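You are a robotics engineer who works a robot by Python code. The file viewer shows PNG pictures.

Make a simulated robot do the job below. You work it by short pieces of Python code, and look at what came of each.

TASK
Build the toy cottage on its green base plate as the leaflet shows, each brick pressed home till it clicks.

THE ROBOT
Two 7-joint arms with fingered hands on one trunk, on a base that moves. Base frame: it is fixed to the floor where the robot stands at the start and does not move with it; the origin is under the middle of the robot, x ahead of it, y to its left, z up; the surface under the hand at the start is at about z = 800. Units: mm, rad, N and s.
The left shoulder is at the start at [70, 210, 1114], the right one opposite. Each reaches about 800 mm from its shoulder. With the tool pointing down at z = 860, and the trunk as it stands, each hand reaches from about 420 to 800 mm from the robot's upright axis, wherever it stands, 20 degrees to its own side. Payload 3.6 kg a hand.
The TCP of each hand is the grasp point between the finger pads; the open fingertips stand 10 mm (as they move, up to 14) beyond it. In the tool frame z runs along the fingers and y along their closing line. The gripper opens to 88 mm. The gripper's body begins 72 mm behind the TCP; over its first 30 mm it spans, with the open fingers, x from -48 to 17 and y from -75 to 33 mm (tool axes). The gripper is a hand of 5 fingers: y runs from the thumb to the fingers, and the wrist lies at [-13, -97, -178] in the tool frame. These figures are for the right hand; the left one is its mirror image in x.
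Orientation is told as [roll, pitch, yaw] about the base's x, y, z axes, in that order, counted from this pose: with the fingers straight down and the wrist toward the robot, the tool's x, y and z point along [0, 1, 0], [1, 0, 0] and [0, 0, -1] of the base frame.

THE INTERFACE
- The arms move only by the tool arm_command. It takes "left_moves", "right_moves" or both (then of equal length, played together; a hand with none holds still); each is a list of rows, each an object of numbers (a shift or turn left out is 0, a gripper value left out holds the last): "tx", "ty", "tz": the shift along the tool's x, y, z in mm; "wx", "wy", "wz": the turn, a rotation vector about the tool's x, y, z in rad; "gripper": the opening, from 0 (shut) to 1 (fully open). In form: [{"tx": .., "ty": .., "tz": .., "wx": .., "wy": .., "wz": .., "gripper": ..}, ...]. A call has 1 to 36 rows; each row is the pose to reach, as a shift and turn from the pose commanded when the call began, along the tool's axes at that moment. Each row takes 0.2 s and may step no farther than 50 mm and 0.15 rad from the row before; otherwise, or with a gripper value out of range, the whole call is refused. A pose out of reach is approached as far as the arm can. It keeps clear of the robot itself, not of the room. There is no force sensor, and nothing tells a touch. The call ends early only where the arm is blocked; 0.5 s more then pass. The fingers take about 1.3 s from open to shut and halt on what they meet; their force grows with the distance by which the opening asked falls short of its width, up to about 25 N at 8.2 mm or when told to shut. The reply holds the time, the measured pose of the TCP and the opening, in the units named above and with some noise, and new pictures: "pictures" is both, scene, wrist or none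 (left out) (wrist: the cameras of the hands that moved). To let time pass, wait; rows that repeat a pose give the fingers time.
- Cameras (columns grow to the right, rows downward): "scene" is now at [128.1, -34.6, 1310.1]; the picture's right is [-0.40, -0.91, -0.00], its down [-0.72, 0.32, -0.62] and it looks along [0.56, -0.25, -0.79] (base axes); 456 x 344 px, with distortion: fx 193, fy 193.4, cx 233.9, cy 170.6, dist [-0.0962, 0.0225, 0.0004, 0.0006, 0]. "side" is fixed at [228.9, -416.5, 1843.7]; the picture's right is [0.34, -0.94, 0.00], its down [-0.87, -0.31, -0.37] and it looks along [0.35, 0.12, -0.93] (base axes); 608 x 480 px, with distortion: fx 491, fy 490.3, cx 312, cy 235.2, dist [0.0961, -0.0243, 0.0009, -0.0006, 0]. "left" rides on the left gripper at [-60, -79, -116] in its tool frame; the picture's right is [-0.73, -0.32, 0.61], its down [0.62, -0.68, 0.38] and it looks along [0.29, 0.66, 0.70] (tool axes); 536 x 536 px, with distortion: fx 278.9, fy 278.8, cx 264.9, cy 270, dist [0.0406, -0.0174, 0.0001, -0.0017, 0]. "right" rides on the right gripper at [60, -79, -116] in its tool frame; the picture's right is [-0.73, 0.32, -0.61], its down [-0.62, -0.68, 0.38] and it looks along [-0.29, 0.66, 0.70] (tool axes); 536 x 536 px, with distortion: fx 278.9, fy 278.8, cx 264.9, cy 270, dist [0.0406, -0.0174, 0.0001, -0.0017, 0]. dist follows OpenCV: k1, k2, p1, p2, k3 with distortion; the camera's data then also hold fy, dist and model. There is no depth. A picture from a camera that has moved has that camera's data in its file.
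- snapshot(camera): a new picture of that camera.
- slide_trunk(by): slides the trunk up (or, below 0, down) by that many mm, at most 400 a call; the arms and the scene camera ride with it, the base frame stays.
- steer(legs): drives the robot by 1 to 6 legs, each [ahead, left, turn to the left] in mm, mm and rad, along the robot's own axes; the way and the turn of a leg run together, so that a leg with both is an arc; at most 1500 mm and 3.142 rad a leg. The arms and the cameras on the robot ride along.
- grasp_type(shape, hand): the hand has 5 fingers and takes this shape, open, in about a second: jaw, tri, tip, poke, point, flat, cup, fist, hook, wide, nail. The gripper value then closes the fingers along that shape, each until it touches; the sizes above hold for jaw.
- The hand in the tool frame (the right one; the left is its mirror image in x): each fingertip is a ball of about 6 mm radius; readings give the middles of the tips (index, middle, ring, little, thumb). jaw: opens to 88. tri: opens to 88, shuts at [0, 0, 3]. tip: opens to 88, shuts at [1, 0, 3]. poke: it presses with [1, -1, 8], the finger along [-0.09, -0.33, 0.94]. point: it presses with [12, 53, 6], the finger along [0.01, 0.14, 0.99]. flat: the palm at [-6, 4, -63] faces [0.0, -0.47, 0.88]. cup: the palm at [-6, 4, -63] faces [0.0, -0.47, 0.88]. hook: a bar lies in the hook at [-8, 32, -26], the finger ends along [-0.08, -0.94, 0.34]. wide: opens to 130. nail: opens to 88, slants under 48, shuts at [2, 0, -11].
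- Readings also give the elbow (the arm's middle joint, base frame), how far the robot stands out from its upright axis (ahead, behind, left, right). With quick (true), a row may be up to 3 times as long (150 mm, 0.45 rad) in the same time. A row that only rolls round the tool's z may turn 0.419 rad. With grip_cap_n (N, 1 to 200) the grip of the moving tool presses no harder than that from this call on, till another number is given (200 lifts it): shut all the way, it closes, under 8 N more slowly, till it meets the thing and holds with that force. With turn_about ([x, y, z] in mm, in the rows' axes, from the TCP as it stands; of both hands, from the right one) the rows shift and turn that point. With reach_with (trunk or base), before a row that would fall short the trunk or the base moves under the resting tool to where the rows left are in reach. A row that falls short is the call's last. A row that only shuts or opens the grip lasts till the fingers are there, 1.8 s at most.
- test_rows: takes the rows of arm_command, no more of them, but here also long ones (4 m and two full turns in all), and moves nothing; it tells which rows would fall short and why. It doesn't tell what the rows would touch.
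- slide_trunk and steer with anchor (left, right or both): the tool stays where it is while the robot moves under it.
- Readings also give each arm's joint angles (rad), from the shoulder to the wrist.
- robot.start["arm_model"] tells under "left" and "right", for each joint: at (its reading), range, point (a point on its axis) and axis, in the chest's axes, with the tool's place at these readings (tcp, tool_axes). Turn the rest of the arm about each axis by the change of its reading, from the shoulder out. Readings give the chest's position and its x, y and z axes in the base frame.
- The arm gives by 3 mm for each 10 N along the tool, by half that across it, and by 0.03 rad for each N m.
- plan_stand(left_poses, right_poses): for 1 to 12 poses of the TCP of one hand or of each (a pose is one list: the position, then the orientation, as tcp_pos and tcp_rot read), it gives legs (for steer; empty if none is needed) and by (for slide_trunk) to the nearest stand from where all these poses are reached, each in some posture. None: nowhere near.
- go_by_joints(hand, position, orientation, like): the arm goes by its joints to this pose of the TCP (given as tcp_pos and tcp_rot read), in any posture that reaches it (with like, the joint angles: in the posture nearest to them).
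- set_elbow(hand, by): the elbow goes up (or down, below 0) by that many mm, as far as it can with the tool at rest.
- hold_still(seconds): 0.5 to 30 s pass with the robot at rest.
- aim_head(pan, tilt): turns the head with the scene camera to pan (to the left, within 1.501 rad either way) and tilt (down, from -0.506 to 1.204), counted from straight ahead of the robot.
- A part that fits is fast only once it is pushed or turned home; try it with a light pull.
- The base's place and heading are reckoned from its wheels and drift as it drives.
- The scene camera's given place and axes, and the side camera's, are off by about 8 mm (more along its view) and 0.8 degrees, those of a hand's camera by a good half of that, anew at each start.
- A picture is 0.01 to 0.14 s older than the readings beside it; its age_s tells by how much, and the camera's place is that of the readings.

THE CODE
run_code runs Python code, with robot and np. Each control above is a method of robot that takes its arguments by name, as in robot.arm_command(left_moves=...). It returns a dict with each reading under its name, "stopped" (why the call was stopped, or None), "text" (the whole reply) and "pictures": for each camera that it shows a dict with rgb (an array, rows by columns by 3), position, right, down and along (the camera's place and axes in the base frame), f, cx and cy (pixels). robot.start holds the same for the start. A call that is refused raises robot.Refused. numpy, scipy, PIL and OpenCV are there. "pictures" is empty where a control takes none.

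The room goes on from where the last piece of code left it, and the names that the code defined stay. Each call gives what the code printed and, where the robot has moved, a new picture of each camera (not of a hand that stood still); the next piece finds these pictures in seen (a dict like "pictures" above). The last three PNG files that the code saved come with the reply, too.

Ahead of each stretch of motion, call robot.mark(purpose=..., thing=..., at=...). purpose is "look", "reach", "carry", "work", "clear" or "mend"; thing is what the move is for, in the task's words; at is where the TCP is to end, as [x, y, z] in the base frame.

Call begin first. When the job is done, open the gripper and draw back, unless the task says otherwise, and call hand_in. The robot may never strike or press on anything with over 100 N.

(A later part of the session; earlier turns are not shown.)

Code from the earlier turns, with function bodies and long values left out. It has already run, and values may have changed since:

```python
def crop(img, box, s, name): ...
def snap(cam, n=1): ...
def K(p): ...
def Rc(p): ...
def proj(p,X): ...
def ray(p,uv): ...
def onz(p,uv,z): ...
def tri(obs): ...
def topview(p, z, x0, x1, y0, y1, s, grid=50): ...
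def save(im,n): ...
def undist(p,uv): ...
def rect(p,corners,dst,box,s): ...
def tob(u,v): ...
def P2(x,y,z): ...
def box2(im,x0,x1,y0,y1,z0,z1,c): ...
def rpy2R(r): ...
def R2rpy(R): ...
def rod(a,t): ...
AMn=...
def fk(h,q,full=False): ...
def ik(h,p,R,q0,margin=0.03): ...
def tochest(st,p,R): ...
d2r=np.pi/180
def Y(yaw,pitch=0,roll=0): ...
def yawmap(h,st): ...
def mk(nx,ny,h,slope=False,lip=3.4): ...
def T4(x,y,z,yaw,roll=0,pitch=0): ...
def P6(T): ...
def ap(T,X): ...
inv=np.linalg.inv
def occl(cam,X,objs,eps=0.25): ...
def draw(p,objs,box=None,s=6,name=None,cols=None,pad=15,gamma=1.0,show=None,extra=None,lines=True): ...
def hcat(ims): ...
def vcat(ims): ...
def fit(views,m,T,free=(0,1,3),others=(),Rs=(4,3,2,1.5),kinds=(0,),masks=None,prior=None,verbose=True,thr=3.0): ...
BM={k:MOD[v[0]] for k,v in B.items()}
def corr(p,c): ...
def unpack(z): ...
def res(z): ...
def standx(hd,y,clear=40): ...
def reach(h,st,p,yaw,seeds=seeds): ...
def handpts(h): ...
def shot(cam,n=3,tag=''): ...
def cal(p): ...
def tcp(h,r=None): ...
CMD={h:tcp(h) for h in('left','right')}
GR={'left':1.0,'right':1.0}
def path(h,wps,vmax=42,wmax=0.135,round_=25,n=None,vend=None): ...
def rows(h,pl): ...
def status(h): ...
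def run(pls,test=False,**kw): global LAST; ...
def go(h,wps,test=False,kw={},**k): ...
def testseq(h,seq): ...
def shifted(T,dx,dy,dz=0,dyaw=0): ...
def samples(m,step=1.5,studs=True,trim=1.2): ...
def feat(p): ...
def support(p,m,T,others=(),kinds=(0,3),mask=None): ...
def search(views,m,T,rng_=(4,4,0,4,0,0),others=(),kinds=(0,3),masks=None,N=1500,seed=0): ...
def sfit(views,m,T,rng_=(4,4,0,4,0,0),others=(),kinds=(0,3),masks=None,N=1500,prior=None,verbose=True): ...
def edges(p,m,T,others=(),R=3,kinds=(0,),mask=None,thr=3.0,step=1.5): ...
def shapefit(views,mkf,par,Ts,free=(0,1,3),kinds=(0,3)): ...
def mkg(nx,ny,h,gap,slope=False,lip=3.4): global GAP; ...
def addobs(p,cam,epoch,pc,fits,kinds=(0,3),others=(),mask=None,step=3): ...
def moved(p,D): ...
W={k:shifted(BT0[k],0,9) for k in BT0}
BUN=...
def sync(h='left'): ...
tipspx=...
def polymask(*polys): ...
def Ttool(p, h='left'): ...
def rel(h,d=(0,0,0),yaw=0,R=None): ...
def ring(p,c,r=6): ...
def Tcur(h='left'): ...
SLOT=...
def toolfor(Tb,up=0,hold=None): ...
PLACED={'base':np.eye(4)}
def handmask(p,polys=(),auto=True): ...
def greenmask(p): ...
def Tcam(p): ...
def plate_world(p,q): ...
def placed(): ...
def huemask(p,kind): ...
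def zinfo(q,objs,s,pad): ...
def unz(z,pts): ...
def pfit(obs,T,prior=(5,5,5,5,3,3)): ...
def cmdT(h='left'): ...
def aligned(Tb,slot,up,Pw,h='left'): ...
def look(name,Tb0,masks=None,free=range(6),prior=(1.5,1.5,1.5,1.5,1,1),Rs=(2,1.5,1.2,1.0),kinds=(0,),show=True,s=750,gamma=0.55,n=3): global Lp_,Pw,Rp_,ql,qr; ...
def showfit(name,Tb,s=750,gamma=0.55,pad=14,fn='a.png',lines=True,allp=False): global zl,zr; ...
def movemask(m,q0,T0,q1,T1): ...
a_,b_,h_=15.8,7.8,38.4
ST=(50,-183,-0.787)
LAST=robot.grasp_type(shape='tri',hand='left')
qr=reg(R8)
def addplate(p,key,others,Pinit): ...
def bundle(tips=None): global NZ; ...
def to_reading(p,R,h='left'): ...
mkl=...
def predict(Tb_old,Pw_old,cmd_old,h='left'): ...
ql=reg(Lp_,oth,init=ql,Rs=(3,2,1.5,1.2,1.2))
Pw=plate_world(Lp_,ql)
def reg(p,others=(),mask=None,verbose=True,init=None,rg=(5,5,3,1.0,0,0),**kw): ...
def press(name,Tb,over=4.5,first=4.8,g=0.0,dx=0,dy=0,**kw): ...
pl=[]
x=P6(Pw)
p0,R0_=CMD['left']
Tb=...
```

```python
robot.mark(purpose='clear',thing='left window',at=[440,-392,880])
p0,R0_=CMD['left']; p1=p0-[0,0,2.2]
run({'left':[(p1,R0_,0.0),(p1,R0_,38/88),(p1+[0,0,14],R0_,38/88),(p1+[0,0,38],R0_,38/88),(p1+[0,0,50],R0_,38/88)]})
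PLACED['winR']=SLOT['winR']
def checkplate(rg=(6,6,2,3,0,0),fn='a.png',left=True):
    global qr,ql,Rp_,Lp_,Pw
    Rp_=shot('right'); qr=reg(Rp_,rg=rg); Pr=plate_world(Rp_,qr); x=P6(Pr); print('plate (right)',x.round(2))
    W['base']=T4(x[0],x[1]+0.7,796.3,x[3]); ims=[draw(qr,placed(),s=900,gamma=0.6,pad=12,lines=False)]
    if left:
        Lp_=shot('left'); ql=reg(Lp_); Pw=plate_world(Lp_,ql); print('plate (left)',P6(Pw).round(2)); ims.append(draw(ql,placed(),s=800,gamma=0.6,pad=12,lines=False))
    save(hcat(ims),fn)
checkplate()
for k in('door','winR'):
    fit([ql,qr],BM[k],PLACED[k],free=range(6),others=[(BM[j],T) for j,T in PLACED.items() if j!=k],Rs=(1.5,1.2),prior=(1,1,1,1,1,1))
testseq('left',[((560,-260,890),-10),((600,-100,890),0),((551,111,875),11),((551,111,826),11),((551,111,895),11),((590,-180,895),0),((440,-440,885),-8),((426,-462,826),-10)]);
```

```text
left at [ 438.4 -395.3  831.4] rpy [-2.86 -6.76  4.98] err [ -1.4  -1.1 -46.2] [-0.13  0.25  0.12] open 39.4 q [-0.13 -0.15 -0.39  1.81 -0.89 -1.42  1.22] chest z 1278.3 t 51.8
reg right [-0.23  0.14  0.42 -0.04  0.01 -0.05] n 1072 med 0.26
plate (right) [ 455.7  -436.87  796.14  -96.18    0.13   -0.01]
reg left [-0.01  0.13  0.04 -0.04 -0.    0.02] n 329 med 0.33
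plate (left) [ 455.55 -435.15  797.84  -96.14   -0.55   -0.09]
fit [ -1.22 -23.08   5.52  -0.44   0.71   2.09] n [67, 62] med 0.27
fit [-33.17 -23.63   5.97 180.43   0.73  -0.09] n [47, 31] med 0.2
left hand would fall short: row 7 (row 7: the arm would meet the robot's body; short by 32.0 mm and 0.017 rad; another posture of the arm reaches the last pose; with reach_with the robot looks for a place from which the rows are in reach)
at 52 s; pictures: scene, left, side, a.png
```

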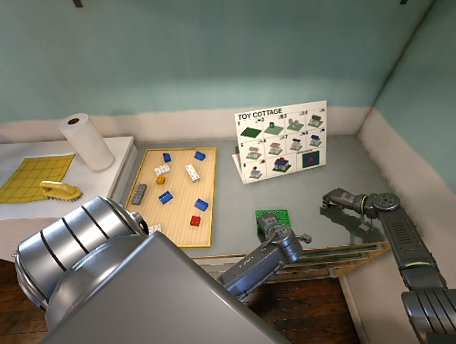

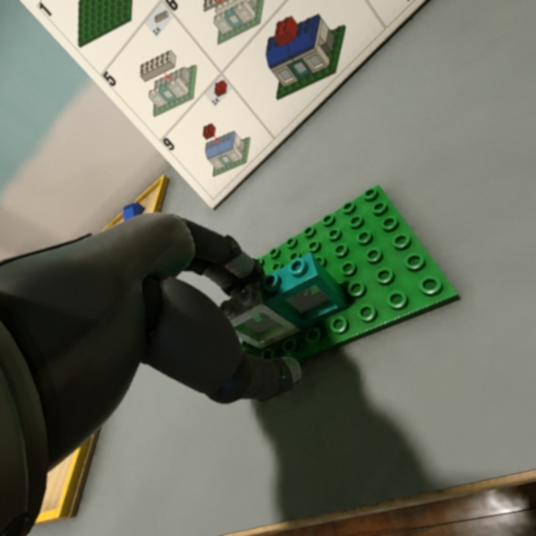

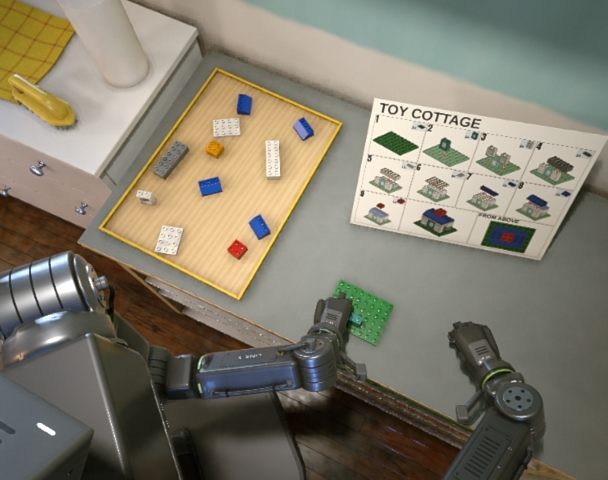

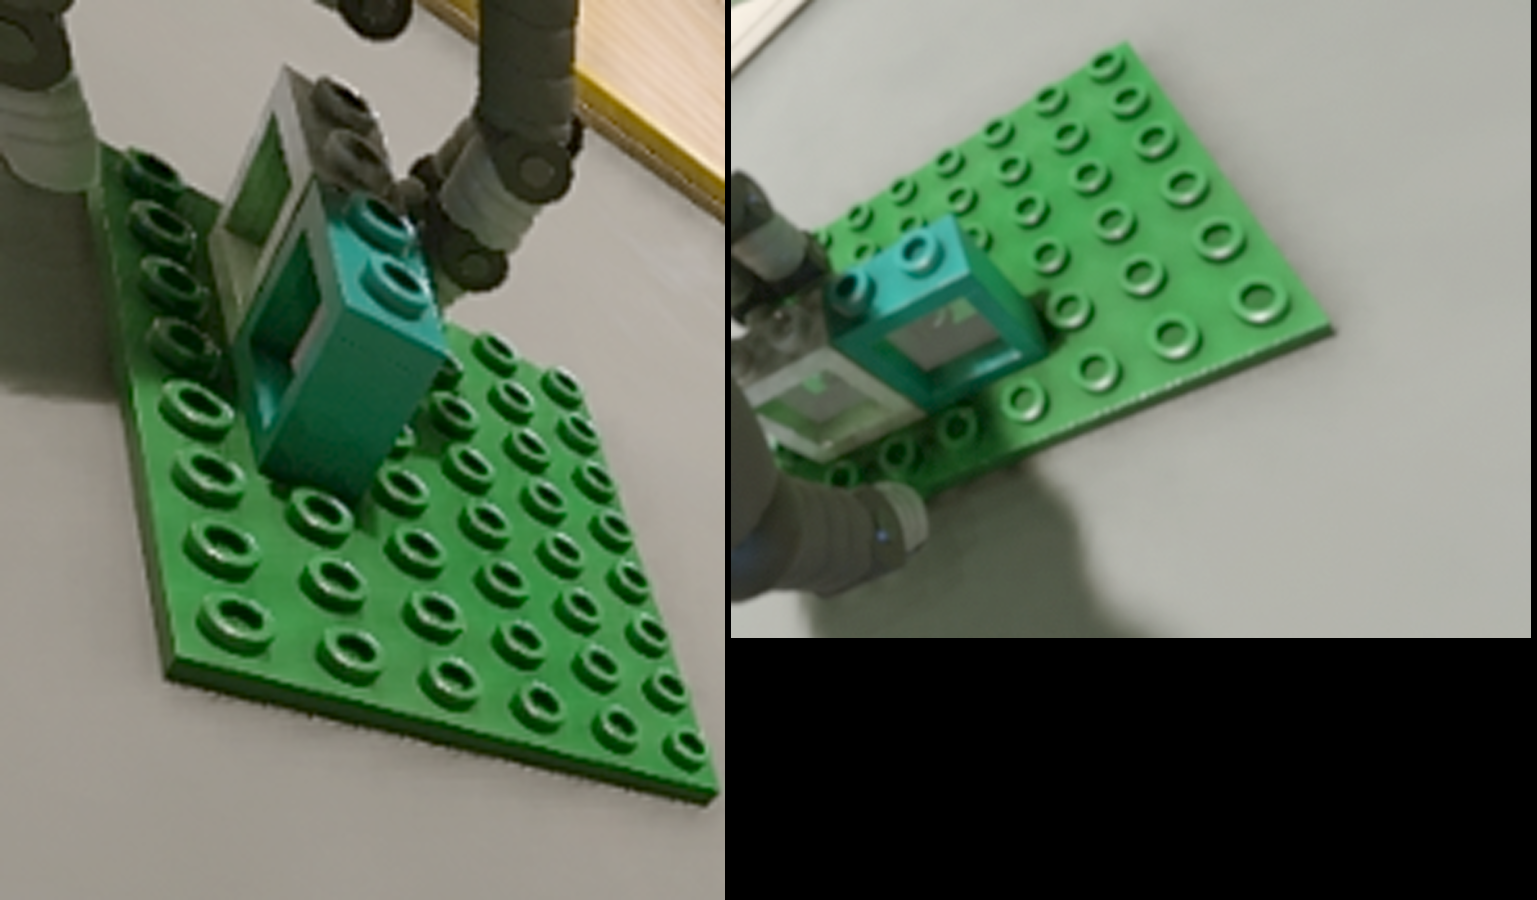

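```python
print(LAST['text'])
Wb=W['base'].copy()
Sq=shot('side'); sdc=moved(corr(Sq,BUN['side']),T4(BUN['drift'][0],BUN['drift'][1],0,BUN['drift'][2]))
Ts=sfit([sdc],BM['base'],shifted(Wb,10,3),(15,12,0,8,0,0),kinds=(0,),N=5000)
W['base']=Ts; checkplate(rg=(5,5,2,2,0,0))
print('tips in window frame',ap(inv(Pw@SLOT['winR'])@Tcur(),LAST['left_fingertips']).round(1))
save(hcat([draw(qr,[(BM['winR'],SLOT['winR'])],s=800,pad=35,gamma=0.5,lines=False),draw(ql,[(BM['winR'],SLOT['winR'])],s=800,pad=35,gamma=0.5,lines=False)]),'b.png')
```

```text
clock: 51.8
left_tcp_pos: [438.4, -395.3, 831.4]
left_tcp_rot: [-0.05, -0.118, 0.087]
left_opening: 39.4
left_shape: tri
left_fingertips: [[-7.3, 24.9, 2.3], [7.2, 25.0, 3.0], [21.5, -5.8, -46.1], [30.4, -7.5, -51.9], [0.3, -26.6, 3.4]]
left_joint angles: [-0.127, -0.152, -0.391, 1.808, -0.888, -1.415, 1.222]
left_elbow: [201.2, -116.2, 976.3]
left hand out of reach, approached as far as the arm can: row 3 (row 3: the arm would meet the robot's body; short by 10.0 mm and 0.0 rad)
right_tcp_pos: [471.8, -617.0, 868.1]
right_tcp_rot: [-0.069, -0.264, 0.681]
right_opening: 0.0
right_shape: jaw
right_fingertips: [[5.5, 2.5, 3.5], [-8.0, 3.2, 1.5], [-23.0, 2.0, 0.8], [-35.8, 3.6, -9.7], [-1.7, 1.5, -0.1]]
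right_joint angles: [0.908, 0.141, -0.901, 0.654, 1.691, -0.995, -1.499]
right_elbow: [114.4, -574.2, 1103.9]
left joints allow a turn about the tool's z of: [5.585, 0.0]
trunk travel left (down, up): [-814.0, 126.0]
robot x, y, heading: [48.8, -181.3, -0.786]
stands out: [655.0, 267.0, 271.0, 307.0]
chest position: [51.2, -184.1, 1278.3]
chest axes: [[0.7055, -0.7087, -0.0025], [0.7087, 0.7055, 0.0002], [0.0016, -0.0019, 1.0]]
head pan, tilt: [0.649, 0.852]
fit [ 474.13 -424.28  796.3   -95.71    0.      0.  ] n [360] med 0.29
reg right [ 0.   -0.   -0.01  0.    0.    0.  ] n 1878 med 0.22
plate (right) [ 473.42 -422.41  795.94  -96.09    0.04   -0.  ]
reg left [-0.14  0.01  0.02  0.   -0.04  0.01] n 709 med 0.31
plate (left) [ 474.15 -421.06  796.79  -95.98   -0.06    0.39]
tips in window frame [[-12.4 -11.6  29.1]
 [  1.8  -9.1  27.6]
 [ 11.7  29.7  71.8]
 [ 20.3  33.7  76.9]
 [-14.7  39.8  21.5]]
at 52 s; pictures: a.png, b.png
```

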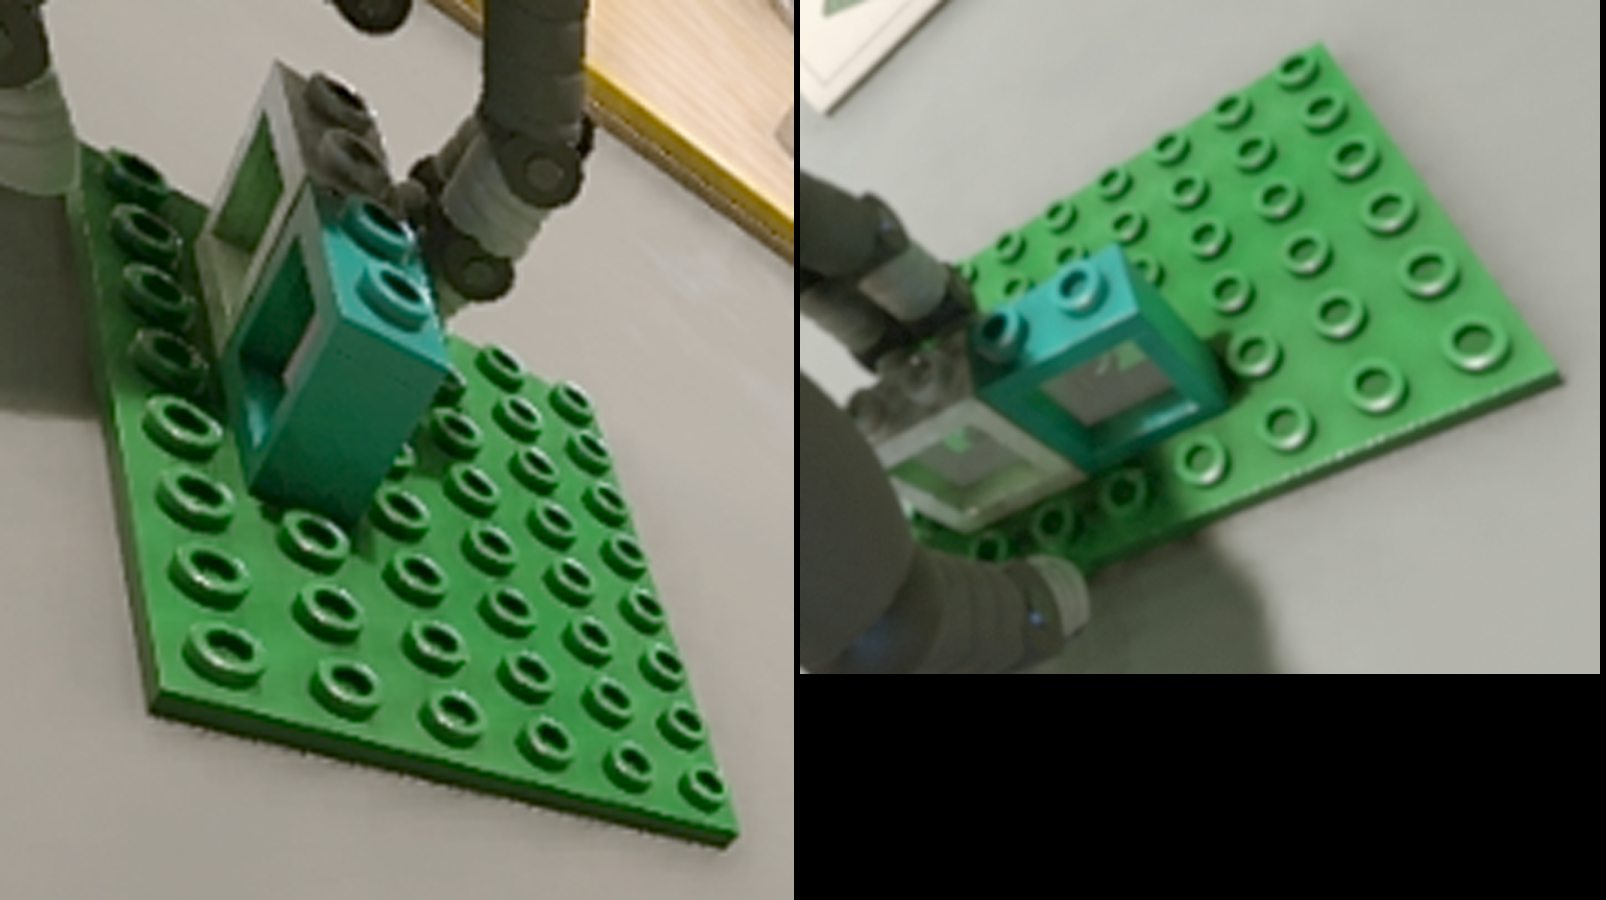

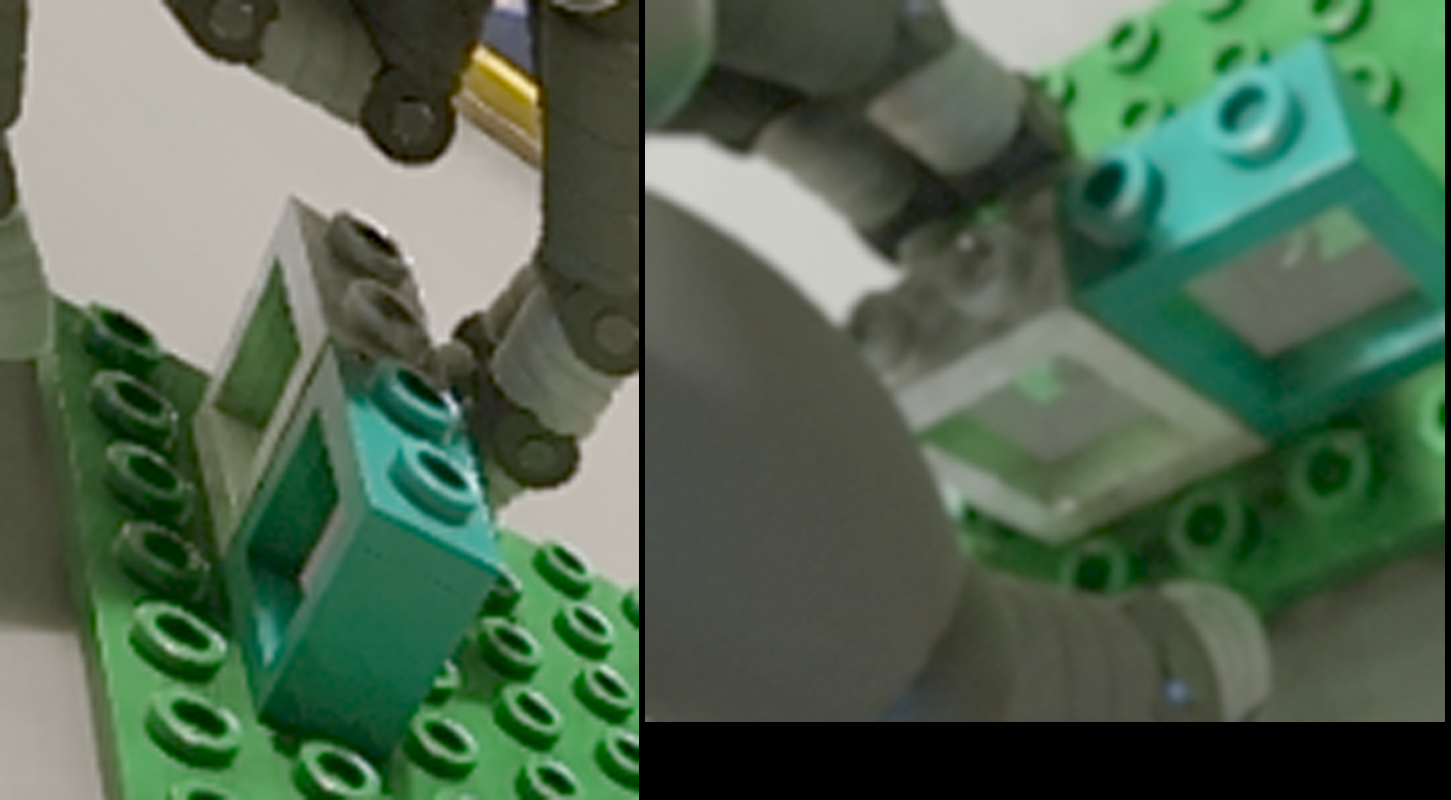

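```python
def postures(h,zc,p,R,n=60,st=None):
    pc,Rr=tochest((*(st or ST),zc),p,R); g=np.random.default_rng(1); m=AMn[h]; out=[]
    for i in range(n):
        q0=m['rng'][:,0]+g.uniform(0.1,0.9,7)*(m['rng'][:,1]-m['rng'][:,0]); q,e=ik(h,pc,Rr,q0,0.01)
        if e<0.5:
            _,_,pts,_=fk(h,q,True); s,el_,w=pts[1],pts[3],pts[5]; ax=(w-s)/np.linalg.norm(w-s)
            dn=np.array([0,0,-1.]); dn-=ax*(dn@ax); dn/=np.linalg.norm(dn); v=el_-s; v-=ax*(v@ax)
            sw=np.degrees(np.arctan2(np.cross(dn,v)@ax,dn@v)); mar=np.minimum(q-m['rng'][:,0],m['rng'][:,1]-q).min()
            out.append((round(sw),q.round(2),round(mar,2),el_.round(0)))
    return sorted(out,key=lambda o:o[0])
def swivels(zc,p,R,n=60):
    o=postures('left',zc,np.array(p,float),R,n); print(zc,p,(R2rpy(R)/d2r).round(0),[(a[0],float(a[2])) for a in o][::max(1,len(o)//14)]); return o
o=swivels(1278,(446,-450,826),Y(-6))
for a in o[::4]: print(a)
swivels(1278,(446,-450,880),Y(-6)); swivels(1278,(446,-450,826),Y(-6,-7)); swivels(1278,(551,111,826),Y(11)); swivels(1278,(450,-390,880),Y(-6));
o=swivels(1278,(438,-395,831),tcp('left')[1])
```

```text
1278 (446, -450, 826) [ 0.  0. -6.] [(-28, 0.01), (-28, 0.01), (-27, 0.02), (-27, 0.02), (-23, 0.07), (-18, 0.07), (-17, 0.06), (-16, 0.05), (-15, 0.05), (-13, 0.03), (111, 0.04), (114, 0.07), (117, 0.1), (123, 0.15), (127, 0.12), (131, 0.08)]
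(-28, array([ 0.  , -0.39, -0.16,  1.63, -0.87, -1.25,  0.86]), np.float64(0.01), array([  97.,   90., -281.]))
(-27, array([ 0.  , -0.38, -0.17,  1.63, -0.86, -1.26,  0.87]), np.float64(0.02), array([  98.,   92., -282.]))
(-23, array([ 0.01, -0.33, -0.22,  1.63, -0.82, -1.3 ,  0.91]), np.float64(0.07), array([ 100.,  106., -287.]))
(-17, array([ 0.04, -0.25, -0.3 ,  1.63, -0.76, -1.36,  0.97]), np.float64(0.06), array([ 107.,  127., -294.]))
(-15, array([ 0.04, -0.24, -0.31,  1.63, -0.75, -1.37,  0.98]), np.float64(0.05), array([ 108.,  131., -295.]))
(111, array([ 1.33,  0.25, -2.22,  1.63, -2.4 ,  1.38, -0.67]), np.float64(0.04), array([358., 264., -87.]))
(117, array([ 1.4 ,  0.2 , -2.31,  1.62,  0.8 , -1.32,  2.53]), np.float64(0.1), array([364., 250., -71.]))
(127, array([ 1.48,  0.11, -2.45,  1.63, -2.25,  1.22, -0.52]), np.float64(0.12), array([371., 226., -48.]))
1278 (446, -450, 880) [ 0.  0. -6.] [(116, 0.02), (116, 0.02), (118, 0.04), (119, 0.05), (120, 0.06), (120, 0.06), (120, 0.06), (122, 0.08), (122, 0.08), (123, 0.1), (124, 0.1), (125, 0.12), (126, 0.13), (129, 0.14), (138, 0.04), (139, 0.02)]
1278 (446, -450, 826) [ 0. -7. -6.] [(-30, 0.01), (-30, 0.01), (-29, 0.01), (-28, 0.03), (-27, 0.04), (-12, 0.07), (-10, 0.06), (-10, 0.06), (-10, 0.05), (-8, 0.04), (-7, 0.02), (126, 0.06), (128, 0.08), (128, 0.08), (130, 0.07), (133, 0.03)]
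1278 (551, 111, 826) [ 0.  0. 11.] [(-164, 0.04), (-163, 0.01), (-161, 0.01), (-68, 0.04), (-9, 0.01), (5, 0.08), (31, 0.36), (53, 0.1), (61, 0.17), (95, 0.02), (103, 0.01), (153, 0.01), (175, 0.1), (179, 0.01), (180, 0.01)]
1278 (450, -390, 880) [ 0.  0. -6.] [(-29, 0.02), (-29, 0.01), (-29, 0.02), (-29, 0.01), (-28, 0.03), (-27, 0.04), (-25, 0.02), (124, 0.05), (125, 0.07), (125, 0.07), (126, 0.08), (127, 0.08), (128, 0.1), (131, 0.06), (133, 0.04)]
1278 (438, -395, 831) [-3. -7.  5.] [(-33, 0.01), (-33, 0.01), (-33, 0.01), (-32, 0.02), (-31, 0.04), (-19, 0.05), (-18, 0.03), (-18, 0.03), (-17, 0.02), (-17, 0.03), (130, 0.01), (130, 0.01), (131, 0.01), (131, 0.01), (132, 0.01), (132, 0.01)]
at 52 s; pictures: none, as the robot has not moved
```

```python
_run=run
def run(pls,test=False,**kw):
    r=_run(pls,test,**kw)
    if not test and ('out of reach' in r['text'] or 'fall short' in r['text']):
        print('SHORT:',[l for l in r['text'].split('\n') if 'reach' in l or 'short' in l])
        for h in pls: CMD[h]=tcp(h)
    return r
def safe(pls,**kw):
    r=run(pls,test=True)
    if 'every row' not in r['text']: return False
    r=run(pls,**kw); return not r['stopped']
sync(); p0,R0_=CMD['left']; ey=Pw[:3,1]
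robot.mark(purpose='clear',thing='left window: fingers out of its recess',at=[470,-385,875])
Rp=Y(0,-12)
pl=[(p0+ey*7-[0,0,1.5],R0_,42/88),(p0+ey*15-[0,0,1],R0_,44/88),(p0+ey*16+[0,0,14],Y(3,-9,-2),44/88),(p0+ey*18+[0,3,34],Y(0,-11),44/88),(p0+ey*25+[0,12,48],Rp,44/88)]
if safe({'left':pl}):
    checkplate(rg=(6,6,2,3,0,0))
    for k in('door','winR'):
        fit([ql,qr],BM[k],PLACED[k],free=range(6),others=[(BM[j],T) for j,T in PLACED.items() if j!=k],Rs=(1.5,1.2),prior=(1,1,1,1,1,1))
```

```text
5 rows: left hand would fall short: row 4, 5 (row 4: the arm would meet the robot's body; short by 5.0 mm and 0.017 rad; the last pose is in reach with the trunk moved by 50.0 mm; with reach_with the robot looks for a place from which the rows are in reach)
left fingertips at the last pose, as now bent (base frame): [[488.0, -393.0, 883.0], [488.0, -379.0, 883.0], [448.0, -364.0, 924.0], [445.0, -354.0, 930.0], [438.0, -385.0, 872.0]]
at 52 s; pictures: scene, side
```

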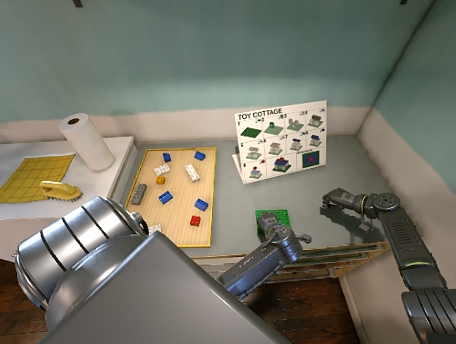

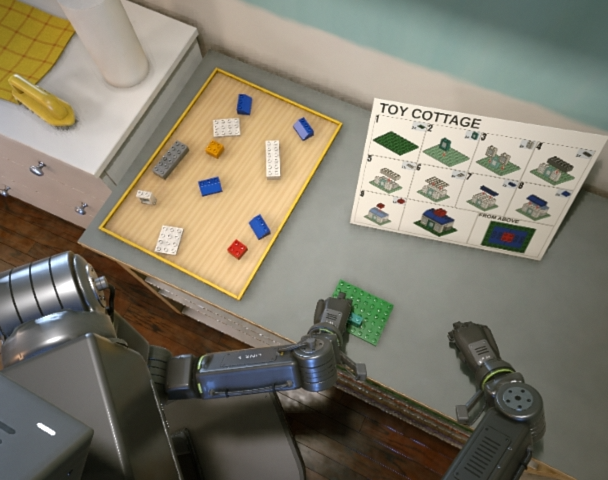

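```python
ex=Pw[:3,0]
pl=[(p0+ey*7-[0,0,1.5],R0_,42/88),(p0+ey*15-[0,0,1],R0_,44/88),(p0+ey*16-ex*10+[0,0,10],Y(0,-11,-2),44/88),(p0+ey*17-ex*30+[0,0,28],Y(-4,-16),44/88),(p0+ey*22-ex*55+[0,0,45],Y(-7,-19),44/88)]
if safe({'left':pl}):
    checkplate(rg=(6,6,2,3,0,0))
    for k in('door','winR'):
        fit([ql,qr],BM[k],PLACED[k],free=range(6),others=[(BM[j],T) for j,T in PLACED.items() if j!=k],Rs=(1.5,1.2),prior=(1,1,1,1,1,1))
```

```text
5 rows: every row is in reach
left fingertips at the last pose, as now bent (base frame): [[490.0, -353.0, 883.0], [491.0, -339.0, 883.0], [448.0, -319.0, 919.0], [447.0, -309.0, 925.0], [443.0, -340.0, 867.0]]
left at [ 467.4 -343.1  877.5] rpy [  0.17 -19.02  -7.45] err [ 1.4 -0.2  0.8] [ 0.16 -0.04 -0.39] open 43.0 q [-0.27  0.04 -0.41  2.08 -0.92 -1.29  1.06] chest z 1278.5 t 53.4
reg right [-0.   -0.01 -0.    0.   -0.    0.  ] n 1946 med 0.21
plate (right) [ 473.11 -422.69  795.93  -95.97    0.03    0.01]
reg left [ 0.02 -0.02 -0.01  0.    0.01 -0.01] n 797 med 0.35
plate (left) [ 475.98 -422.03  797.23  -96.08   -0.3    -0.3 ]
fit [ -0.75 -23.94   6.67   0.63   0.32   0.54] n [97, 150] med 0.23
fit [-31.8  -24.     6.95 179.68  -0.61   0.22] n [126, 115] med 0.15
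at 53 s; pictures: scene, left, side, a.png
```

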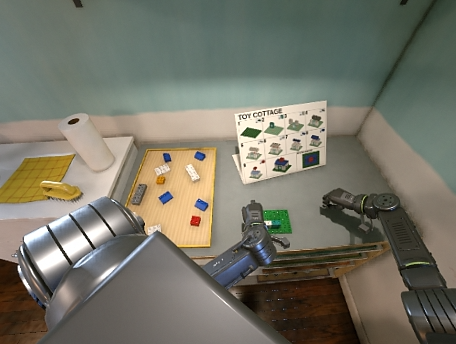

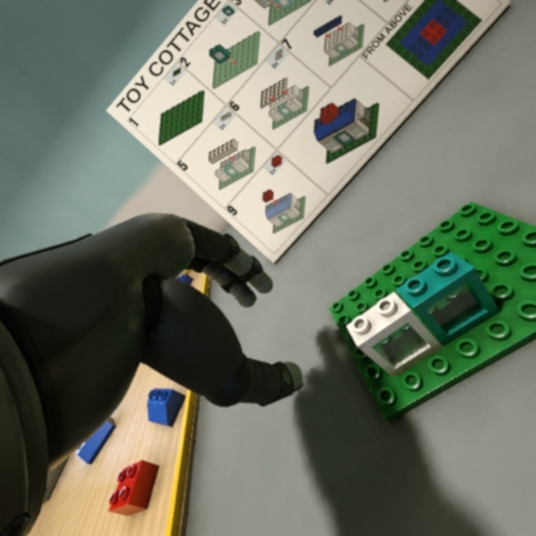

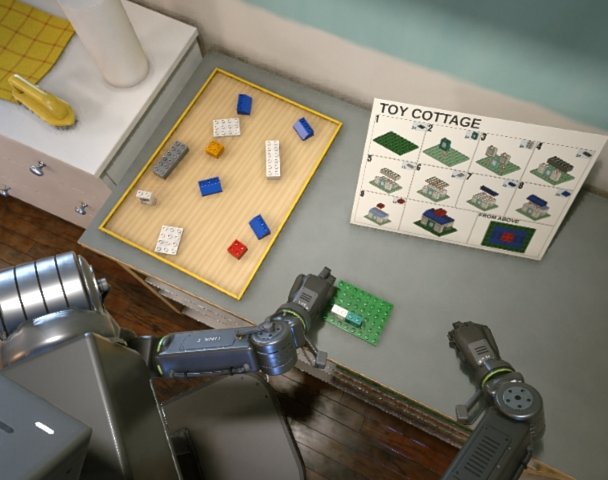

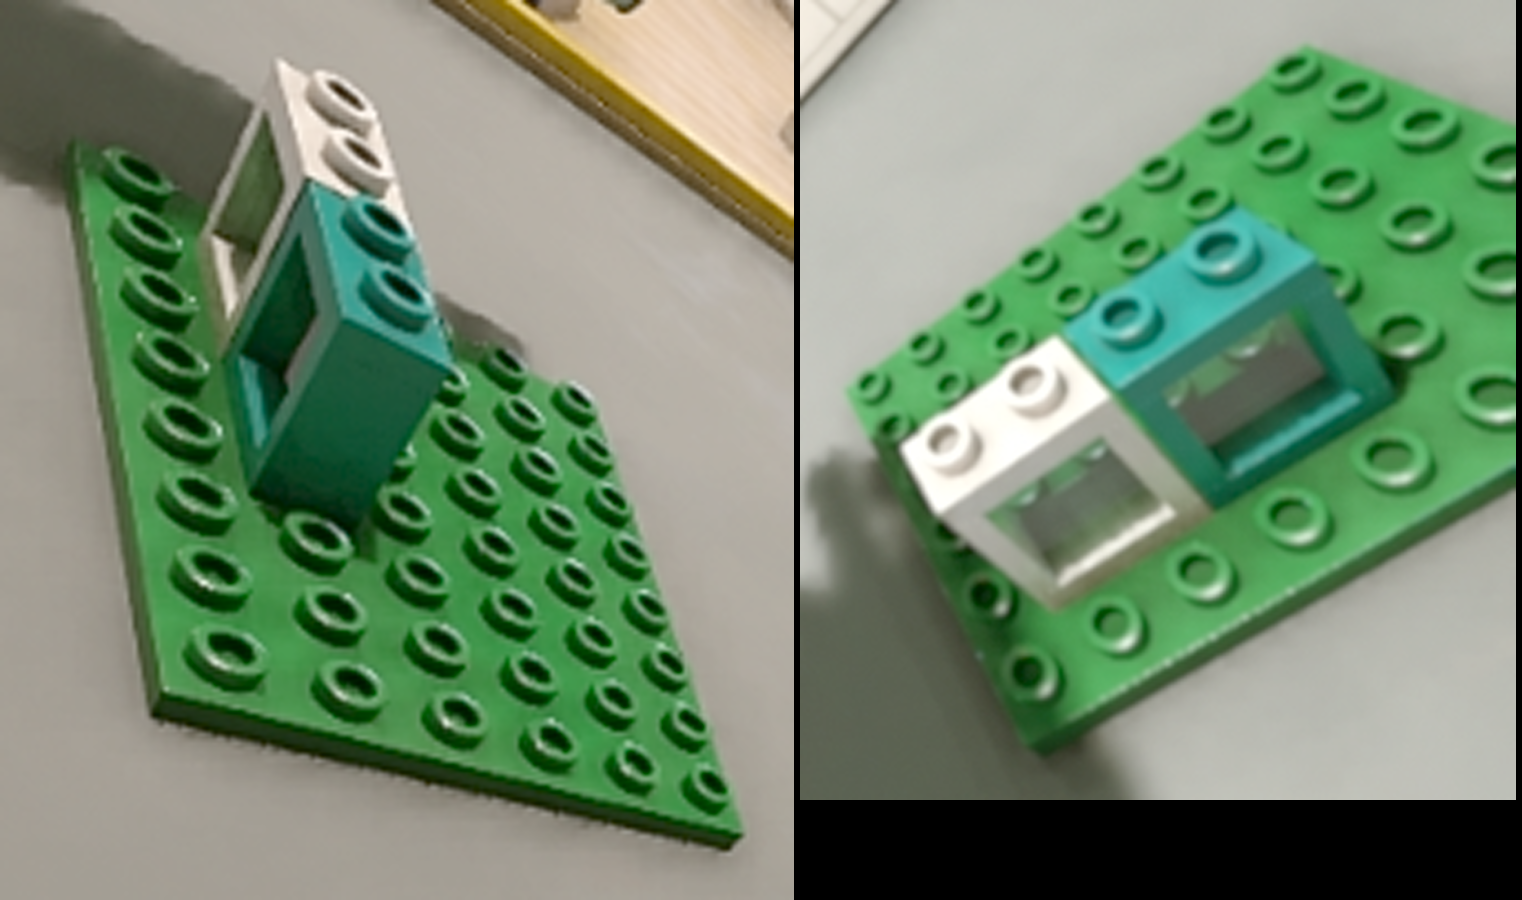

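```python
def testseq(h,seq):
    r=robot.test_rows(**{h+'_moves':rows(h,[(np.array(s[0],float),Y(*s[1:]),GR[h]) for s in seq])}); print(r['text'].split('\n')[0]); return r
pre=[((570,-180,895),-5,-12),((551,111,875),11,-7),((551,111,828),11,-7),((551,111,895),11,-7)]
end=[((445,-462,850),-6,-7),((446,-451,826),-6,-7),((446,-451,822),-6,-7),((446,-451,870),-6,-7)]
testseq('left',pre+[((590,-180,895),0,-7),((460,-440,895),-6,-7)]+end)
testseq('left',pre+[((620,-150,895),-35,0),((540,-400,895),-45,0),((460,-460,890),-20,0)]+end)
testseq('left',pre+[((590,-180,895),0,-7),((460,-440,895),-8,-20)]+end)
testseq('left',pre+[((590,-180,895),0,-7),((520,-340,860),-6,-7),((490,-470,850),-6,-7)]+end);
```

```text
left hand would fall short: row 6, 7, 10 (row 6: the arm would meet the robot's body; short by 80.0 mm and 0.035 rad; another posture of the arm reaches the last pose; with reach_with the robot looks for a place from which the rows are in reach)
every row is in reach
left hand would fall short: row 7, 10 (row 7: the arm would meet the robot's body; short by 24.0 mm and 0.105 rad; another posture of the arm reaches the last pose; with reach_with the robot looks for a place from which the rows are in reach)
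left hand would fall short: row 8, 11 (row 8: the arm would meet the robot's body; short by 30.0 mm and 0.0 rad; another posture of the arm reaches the last pose; with reach_with the robot looks for a place from which the rows are in reach)
at 53 s; pictures: scene, side
```

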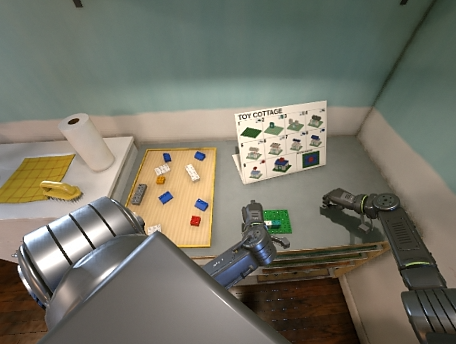

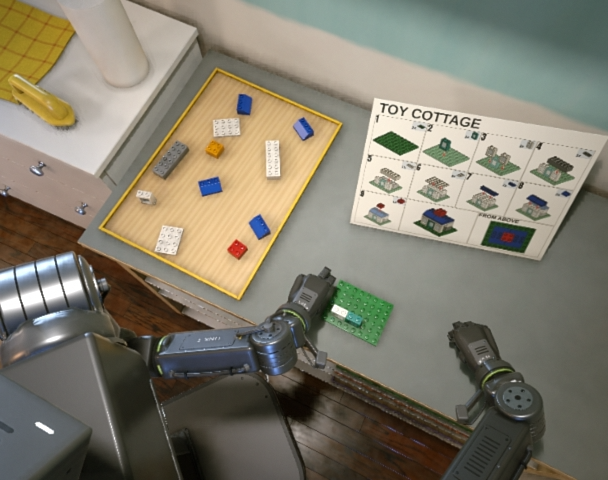

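```python
robot.mark(purpose='reach',thing='second window (step 3)',at=[551,111,828])
LAST=robot.grasp_type(shape='tip',hand='left'); GR['left']=1.0; sync()
x=P6(W['winL']); print(x)
if safe({'left':path('left',[((570,-180,895),Y(-5,-12),0.6),((560,50,885),Y(8,-7),0.5),((547,111,868),Y(11.3,-7),36/88)])}):
    Lq=shot('left',tag='winL hover'); cq=cal(Lq)
    Tw=sfit([cq],BM['winL'],W['winL'],(6,6,0,5,0,0))
    draw(cq,[(BM['winL'],Tw)],s=900,name='a.png',extra=tipspx(Lq),gamma=0.8,pad=40);
```

```text
[550.54233813 110.71754581 801.54545442 101.24306111   0.           0.        ]
13 rows: every row is in reach
left fingertips at the last pose, as now bent (base frame): [[594.0, 120.0, 870.0], [538.0, 118.0, 901.0], [531.0, 130.0, 911.0], [527.0, 139.0, 917.0], [498.0, 101.0, 859.0]]
left at [545.7 112.8 864.5] rpy [-0.17 -6.93 11.4 ] err [-1.3  1.8 -3.5] [-0.18  0.03  0.08] open 36.8 q [-0.98  0.22  0.83  2.06  0.35 -0.74  0.64] chest z 1278.6 t 57.6
fit [552.31 110.17 801.55 100.85   0.     0.  ] n [161] med 0.41
at 58 s; pictures: scene, left, side, a.png
```

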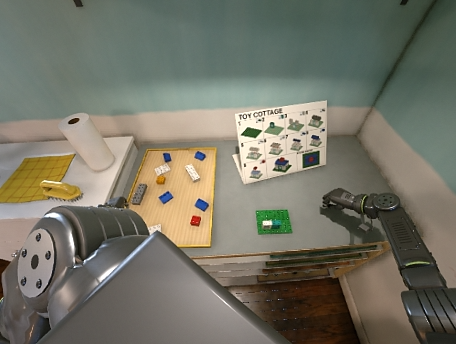

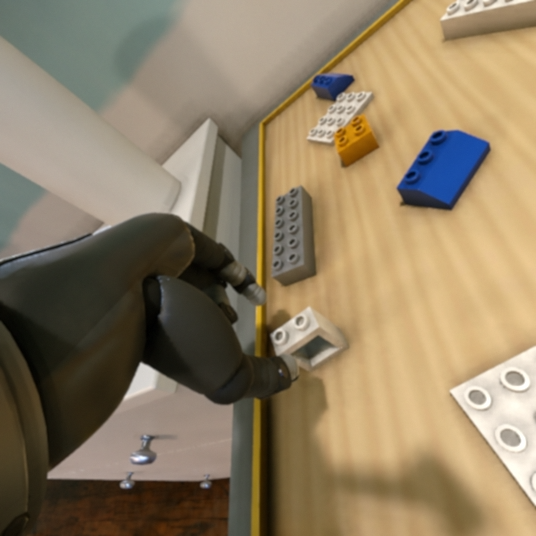

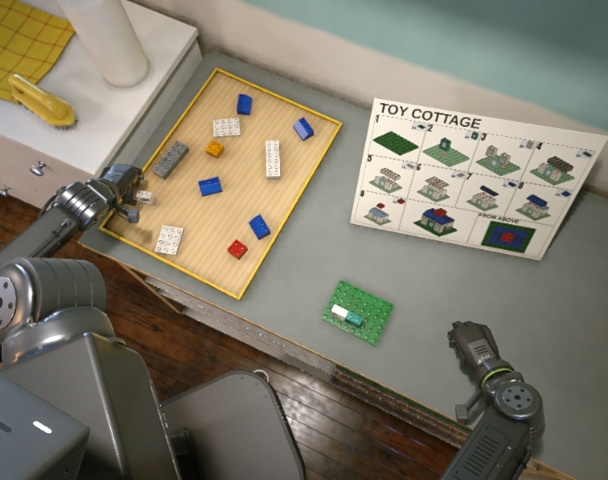

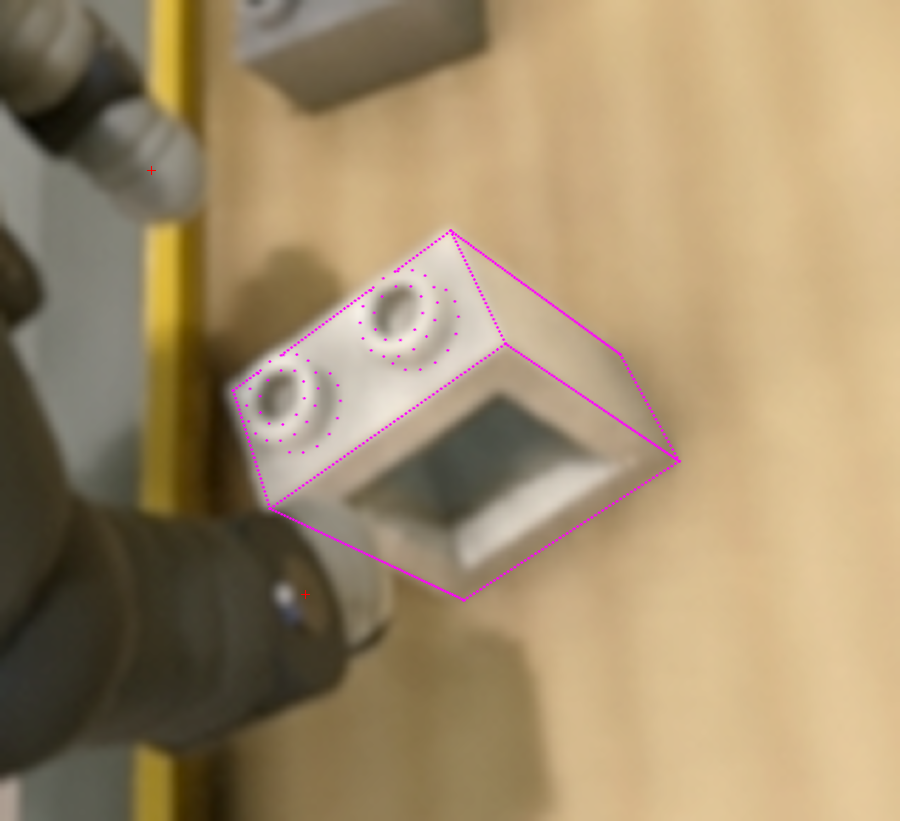

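```python
Rg=Y(10.9,-7); pg=Tw[:3,3]+[0,0,25.5]-Rg@np.array([0,0.5,0])
p1,R1=to_reading(pg,Rg)
pl=path('left',[(p1,R1,32/88)],n=3)
if safe({'left':pl+[(p1,R1,0.0)]},grip_cap_n=10):
    print(LAST['left_fingertips'])
    Lq=shot('left',tag='winL closed'); cq=cal(Lq)
    draw(cq,[(BM['winL'],Tw)],s=900,name='a.png',extra=tipspx(Lq),gamma=0.7,pad=30); zl=draw.last
```

```text
4 rows: every row is in reach
left fingertips at the last pose, as now bent (base frame): [[576.0, 113.0, 828.0], [543.0, 114.0, 868.0], [537.0, 127.0, 873.0], [534.0, 136.0, 878.0], [529.0, 104.0, 823.0]]
left at [552.  107.8 828.1] rpy [-0.06 -6.82 10.77] err [-1.1 -0.5 -2.4] [-0.27  0.2  -0.05] open 3.3 q [-0.9   0.22  0.77  1.95  0.29 -0.67  0.62] chest z 1278.6 t 61.1
[[-1.9, 2.0, 1.8], [7.2, -3.3, -46.4], [20.9, -6.4, -50.9], [30.3, -7.5, -55.1], [0.5, -7.8, 2.0]]
at 61 s; pictures: scene, left, side, a.png
```

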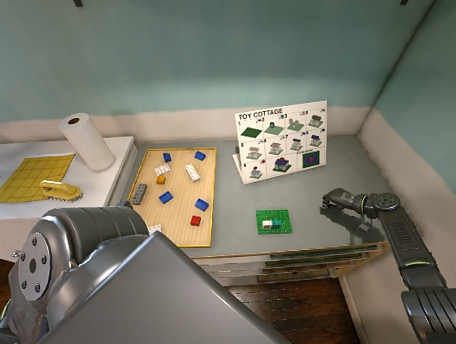

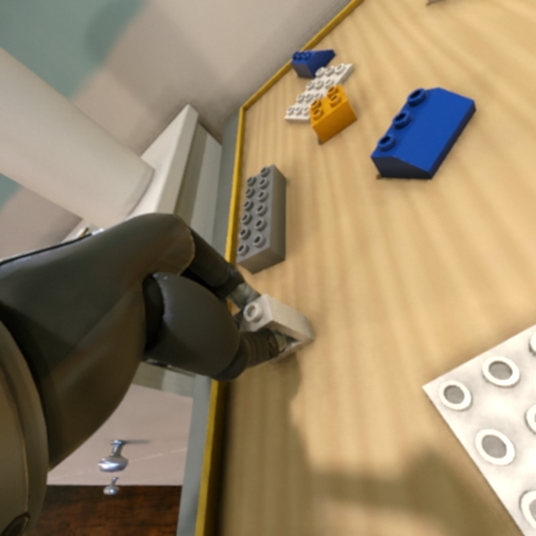

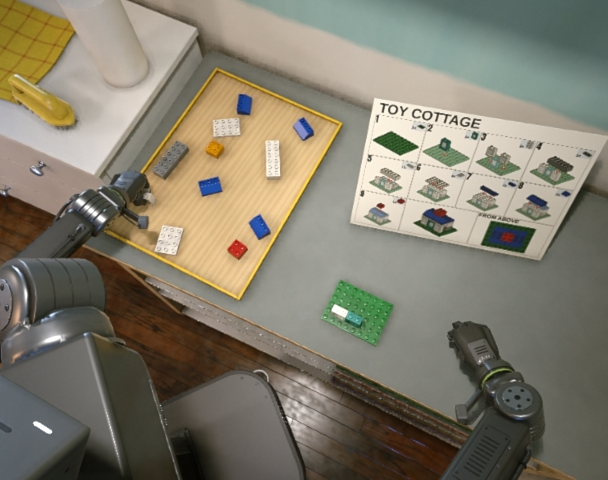

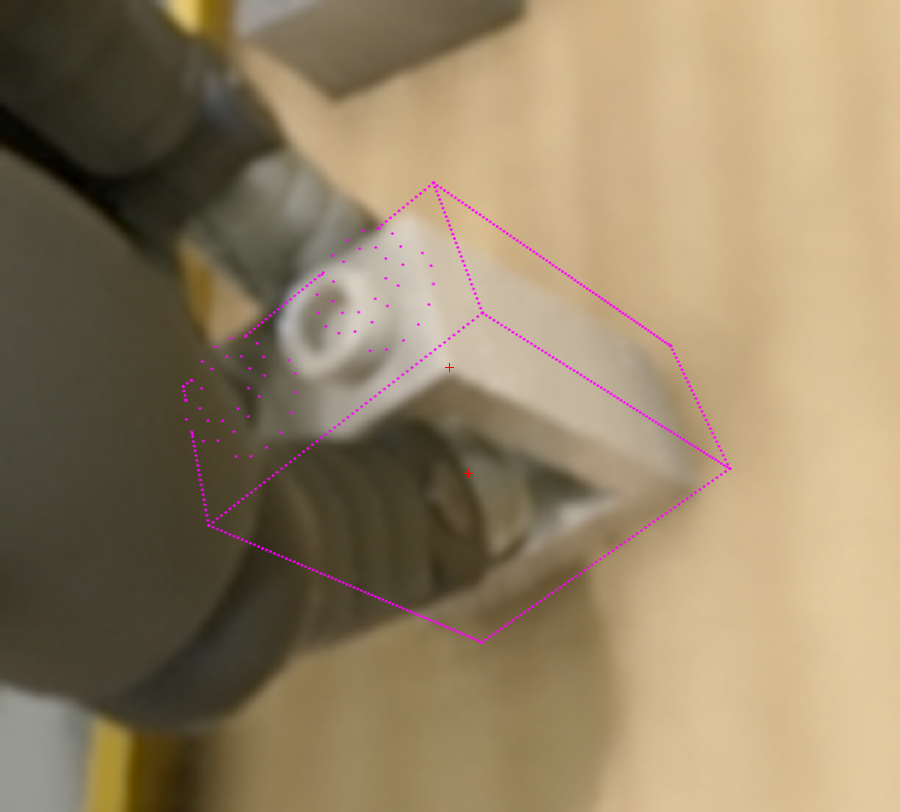

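```python
T1=pfit([(cq,[(-a_,-b_,h_),(-a_,b_,h_),(-a_,b_,0),(a_,b_,0),(-a_,-b_,0),(-8,0,42.4)],unz(zl,[(415,215),(447,372),(700,485),(470,625),(640,350),(322,320)]))],Tw,prior=(5,5,2,10,10,10))
mkl=polymask(unz(zl,[(0,0),(230,50),(375,215),(290,300),(230,340),(265,440),(420,415),(520,460),(530,540),(420,600),(290,660),(200,730),(0,700)]))
T1=fit([cq],BM['winL'],T1,free=range(6),Rs=(1.5,1.2),masks=[mkl],prior=(1,1,1,1,1,1))
HOLD=inv(Ttool(Lq))@T1
draw(cq,[(BM['winL'],T1)],s=700,name='b.png',gamma=0.7,pad=20)
pt_,Rt=toolfor(W['base']@shifted(SLOT['winL'],12,0,16)); print(pt_,R2rpy(Rt)/d2r)
sync(); p0,R0_=CMD['left']
wps=[(p0+[0,-3,55],R0_),((620,-150,895),Y(-35)),((540,-400,897),Y(-45)),((460,-465,890),Y(-20)),(pt_,Rt)]
go('left',wps,test=True);
```

```text
pfit [554.51 113.37 800.57  94.13  -3.8    2.01] [-1.2  0.4 -0.1 -0.6  0.1 -0.  -2.5  0.1  2.1 -0.3  1.   0.3]
fit [552.09 111.75 804.54  93.47  -4.43   0.  ] n [93] med 0.19
[ 445.73035052 -467.33506712  842.21363431] [ 0.50898385 -2.42721932  1.28274414]
22 rows: every row is in reach
left fingertips at the last pose, as now bent (base frame): [[450.0, -469.0, 839.0], [442.0, -461.0, 887.0], [439.0, -447.0, 892.0], [437.0, -438.0, 897.0], [440.0, -467.0, 838.0]]
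at 61 s; pictures: scene, side, b.png
```

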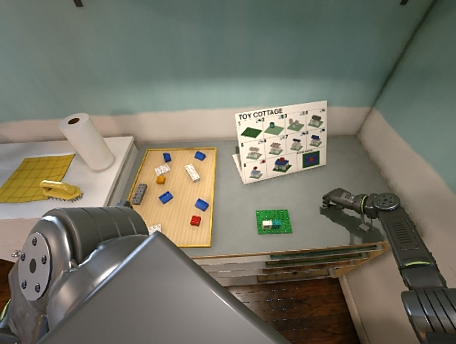

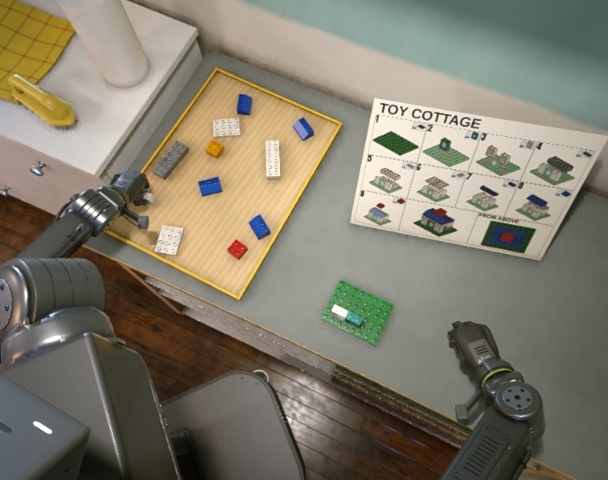

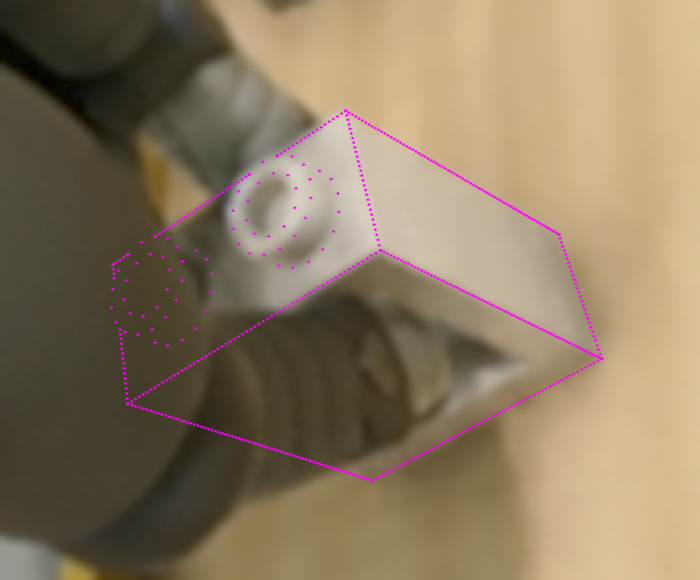

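```python
robot.mark(purpose='carry',thing='window to the right of the door',at=[float(v) for v in toolfor(W['base']@SLOT['winL'])[0]])
go('left',wps); print(LAST['left_fingertips'],LAST['left_elbow'])
Tb0=inv(W['base'])@Tcur()@HOLD
look('winL',Tb0); Tb0=inv(Pw)@Tcur()@HOLD; print(P6(Tb0).round(1))
showfit('winL',Tb0,gamma=0.7,pad=20)
```

```text
left at [ 446.9 -467.1  841.8] rpy [ 0.34 -2.46  1.49] err [ 1.2  0.2 -0.4] [-0.16 -0.04  0.2 ] open 1.6 q [ 1.41  0.13 -2.26  1.56  0.9  -1.42  2.58] chest z 1279.3 t 66.3
[[-4.9, 3.3, 2.9], [6.2, -1.6, -50.4], [20.9, -3.2, -55.2], [30.8, -5.1, -59.1], [-1.2, -6.0, 2.0]] [472.8, -280.6, 1214.4]
reg left [ 0.11  0.04 -0.   -0.01  0.03 -0.01] n 596 med 0.28
reg right [-0.01  0.03  0.02 -0.01 -0.   -0.  ] n 1081 med 0.21
plate [ 472.33 -420.82  797.79  -95.99   -0.67   -0.2 ] [ 474.56 -423.28  794.74  -96.15    0.12    0.  ]
[  44.9  -22.2   20.1 -179.8   -0.7   -0. ]
split 756
at 66 s; pictures: scene, left, side, a.png
```

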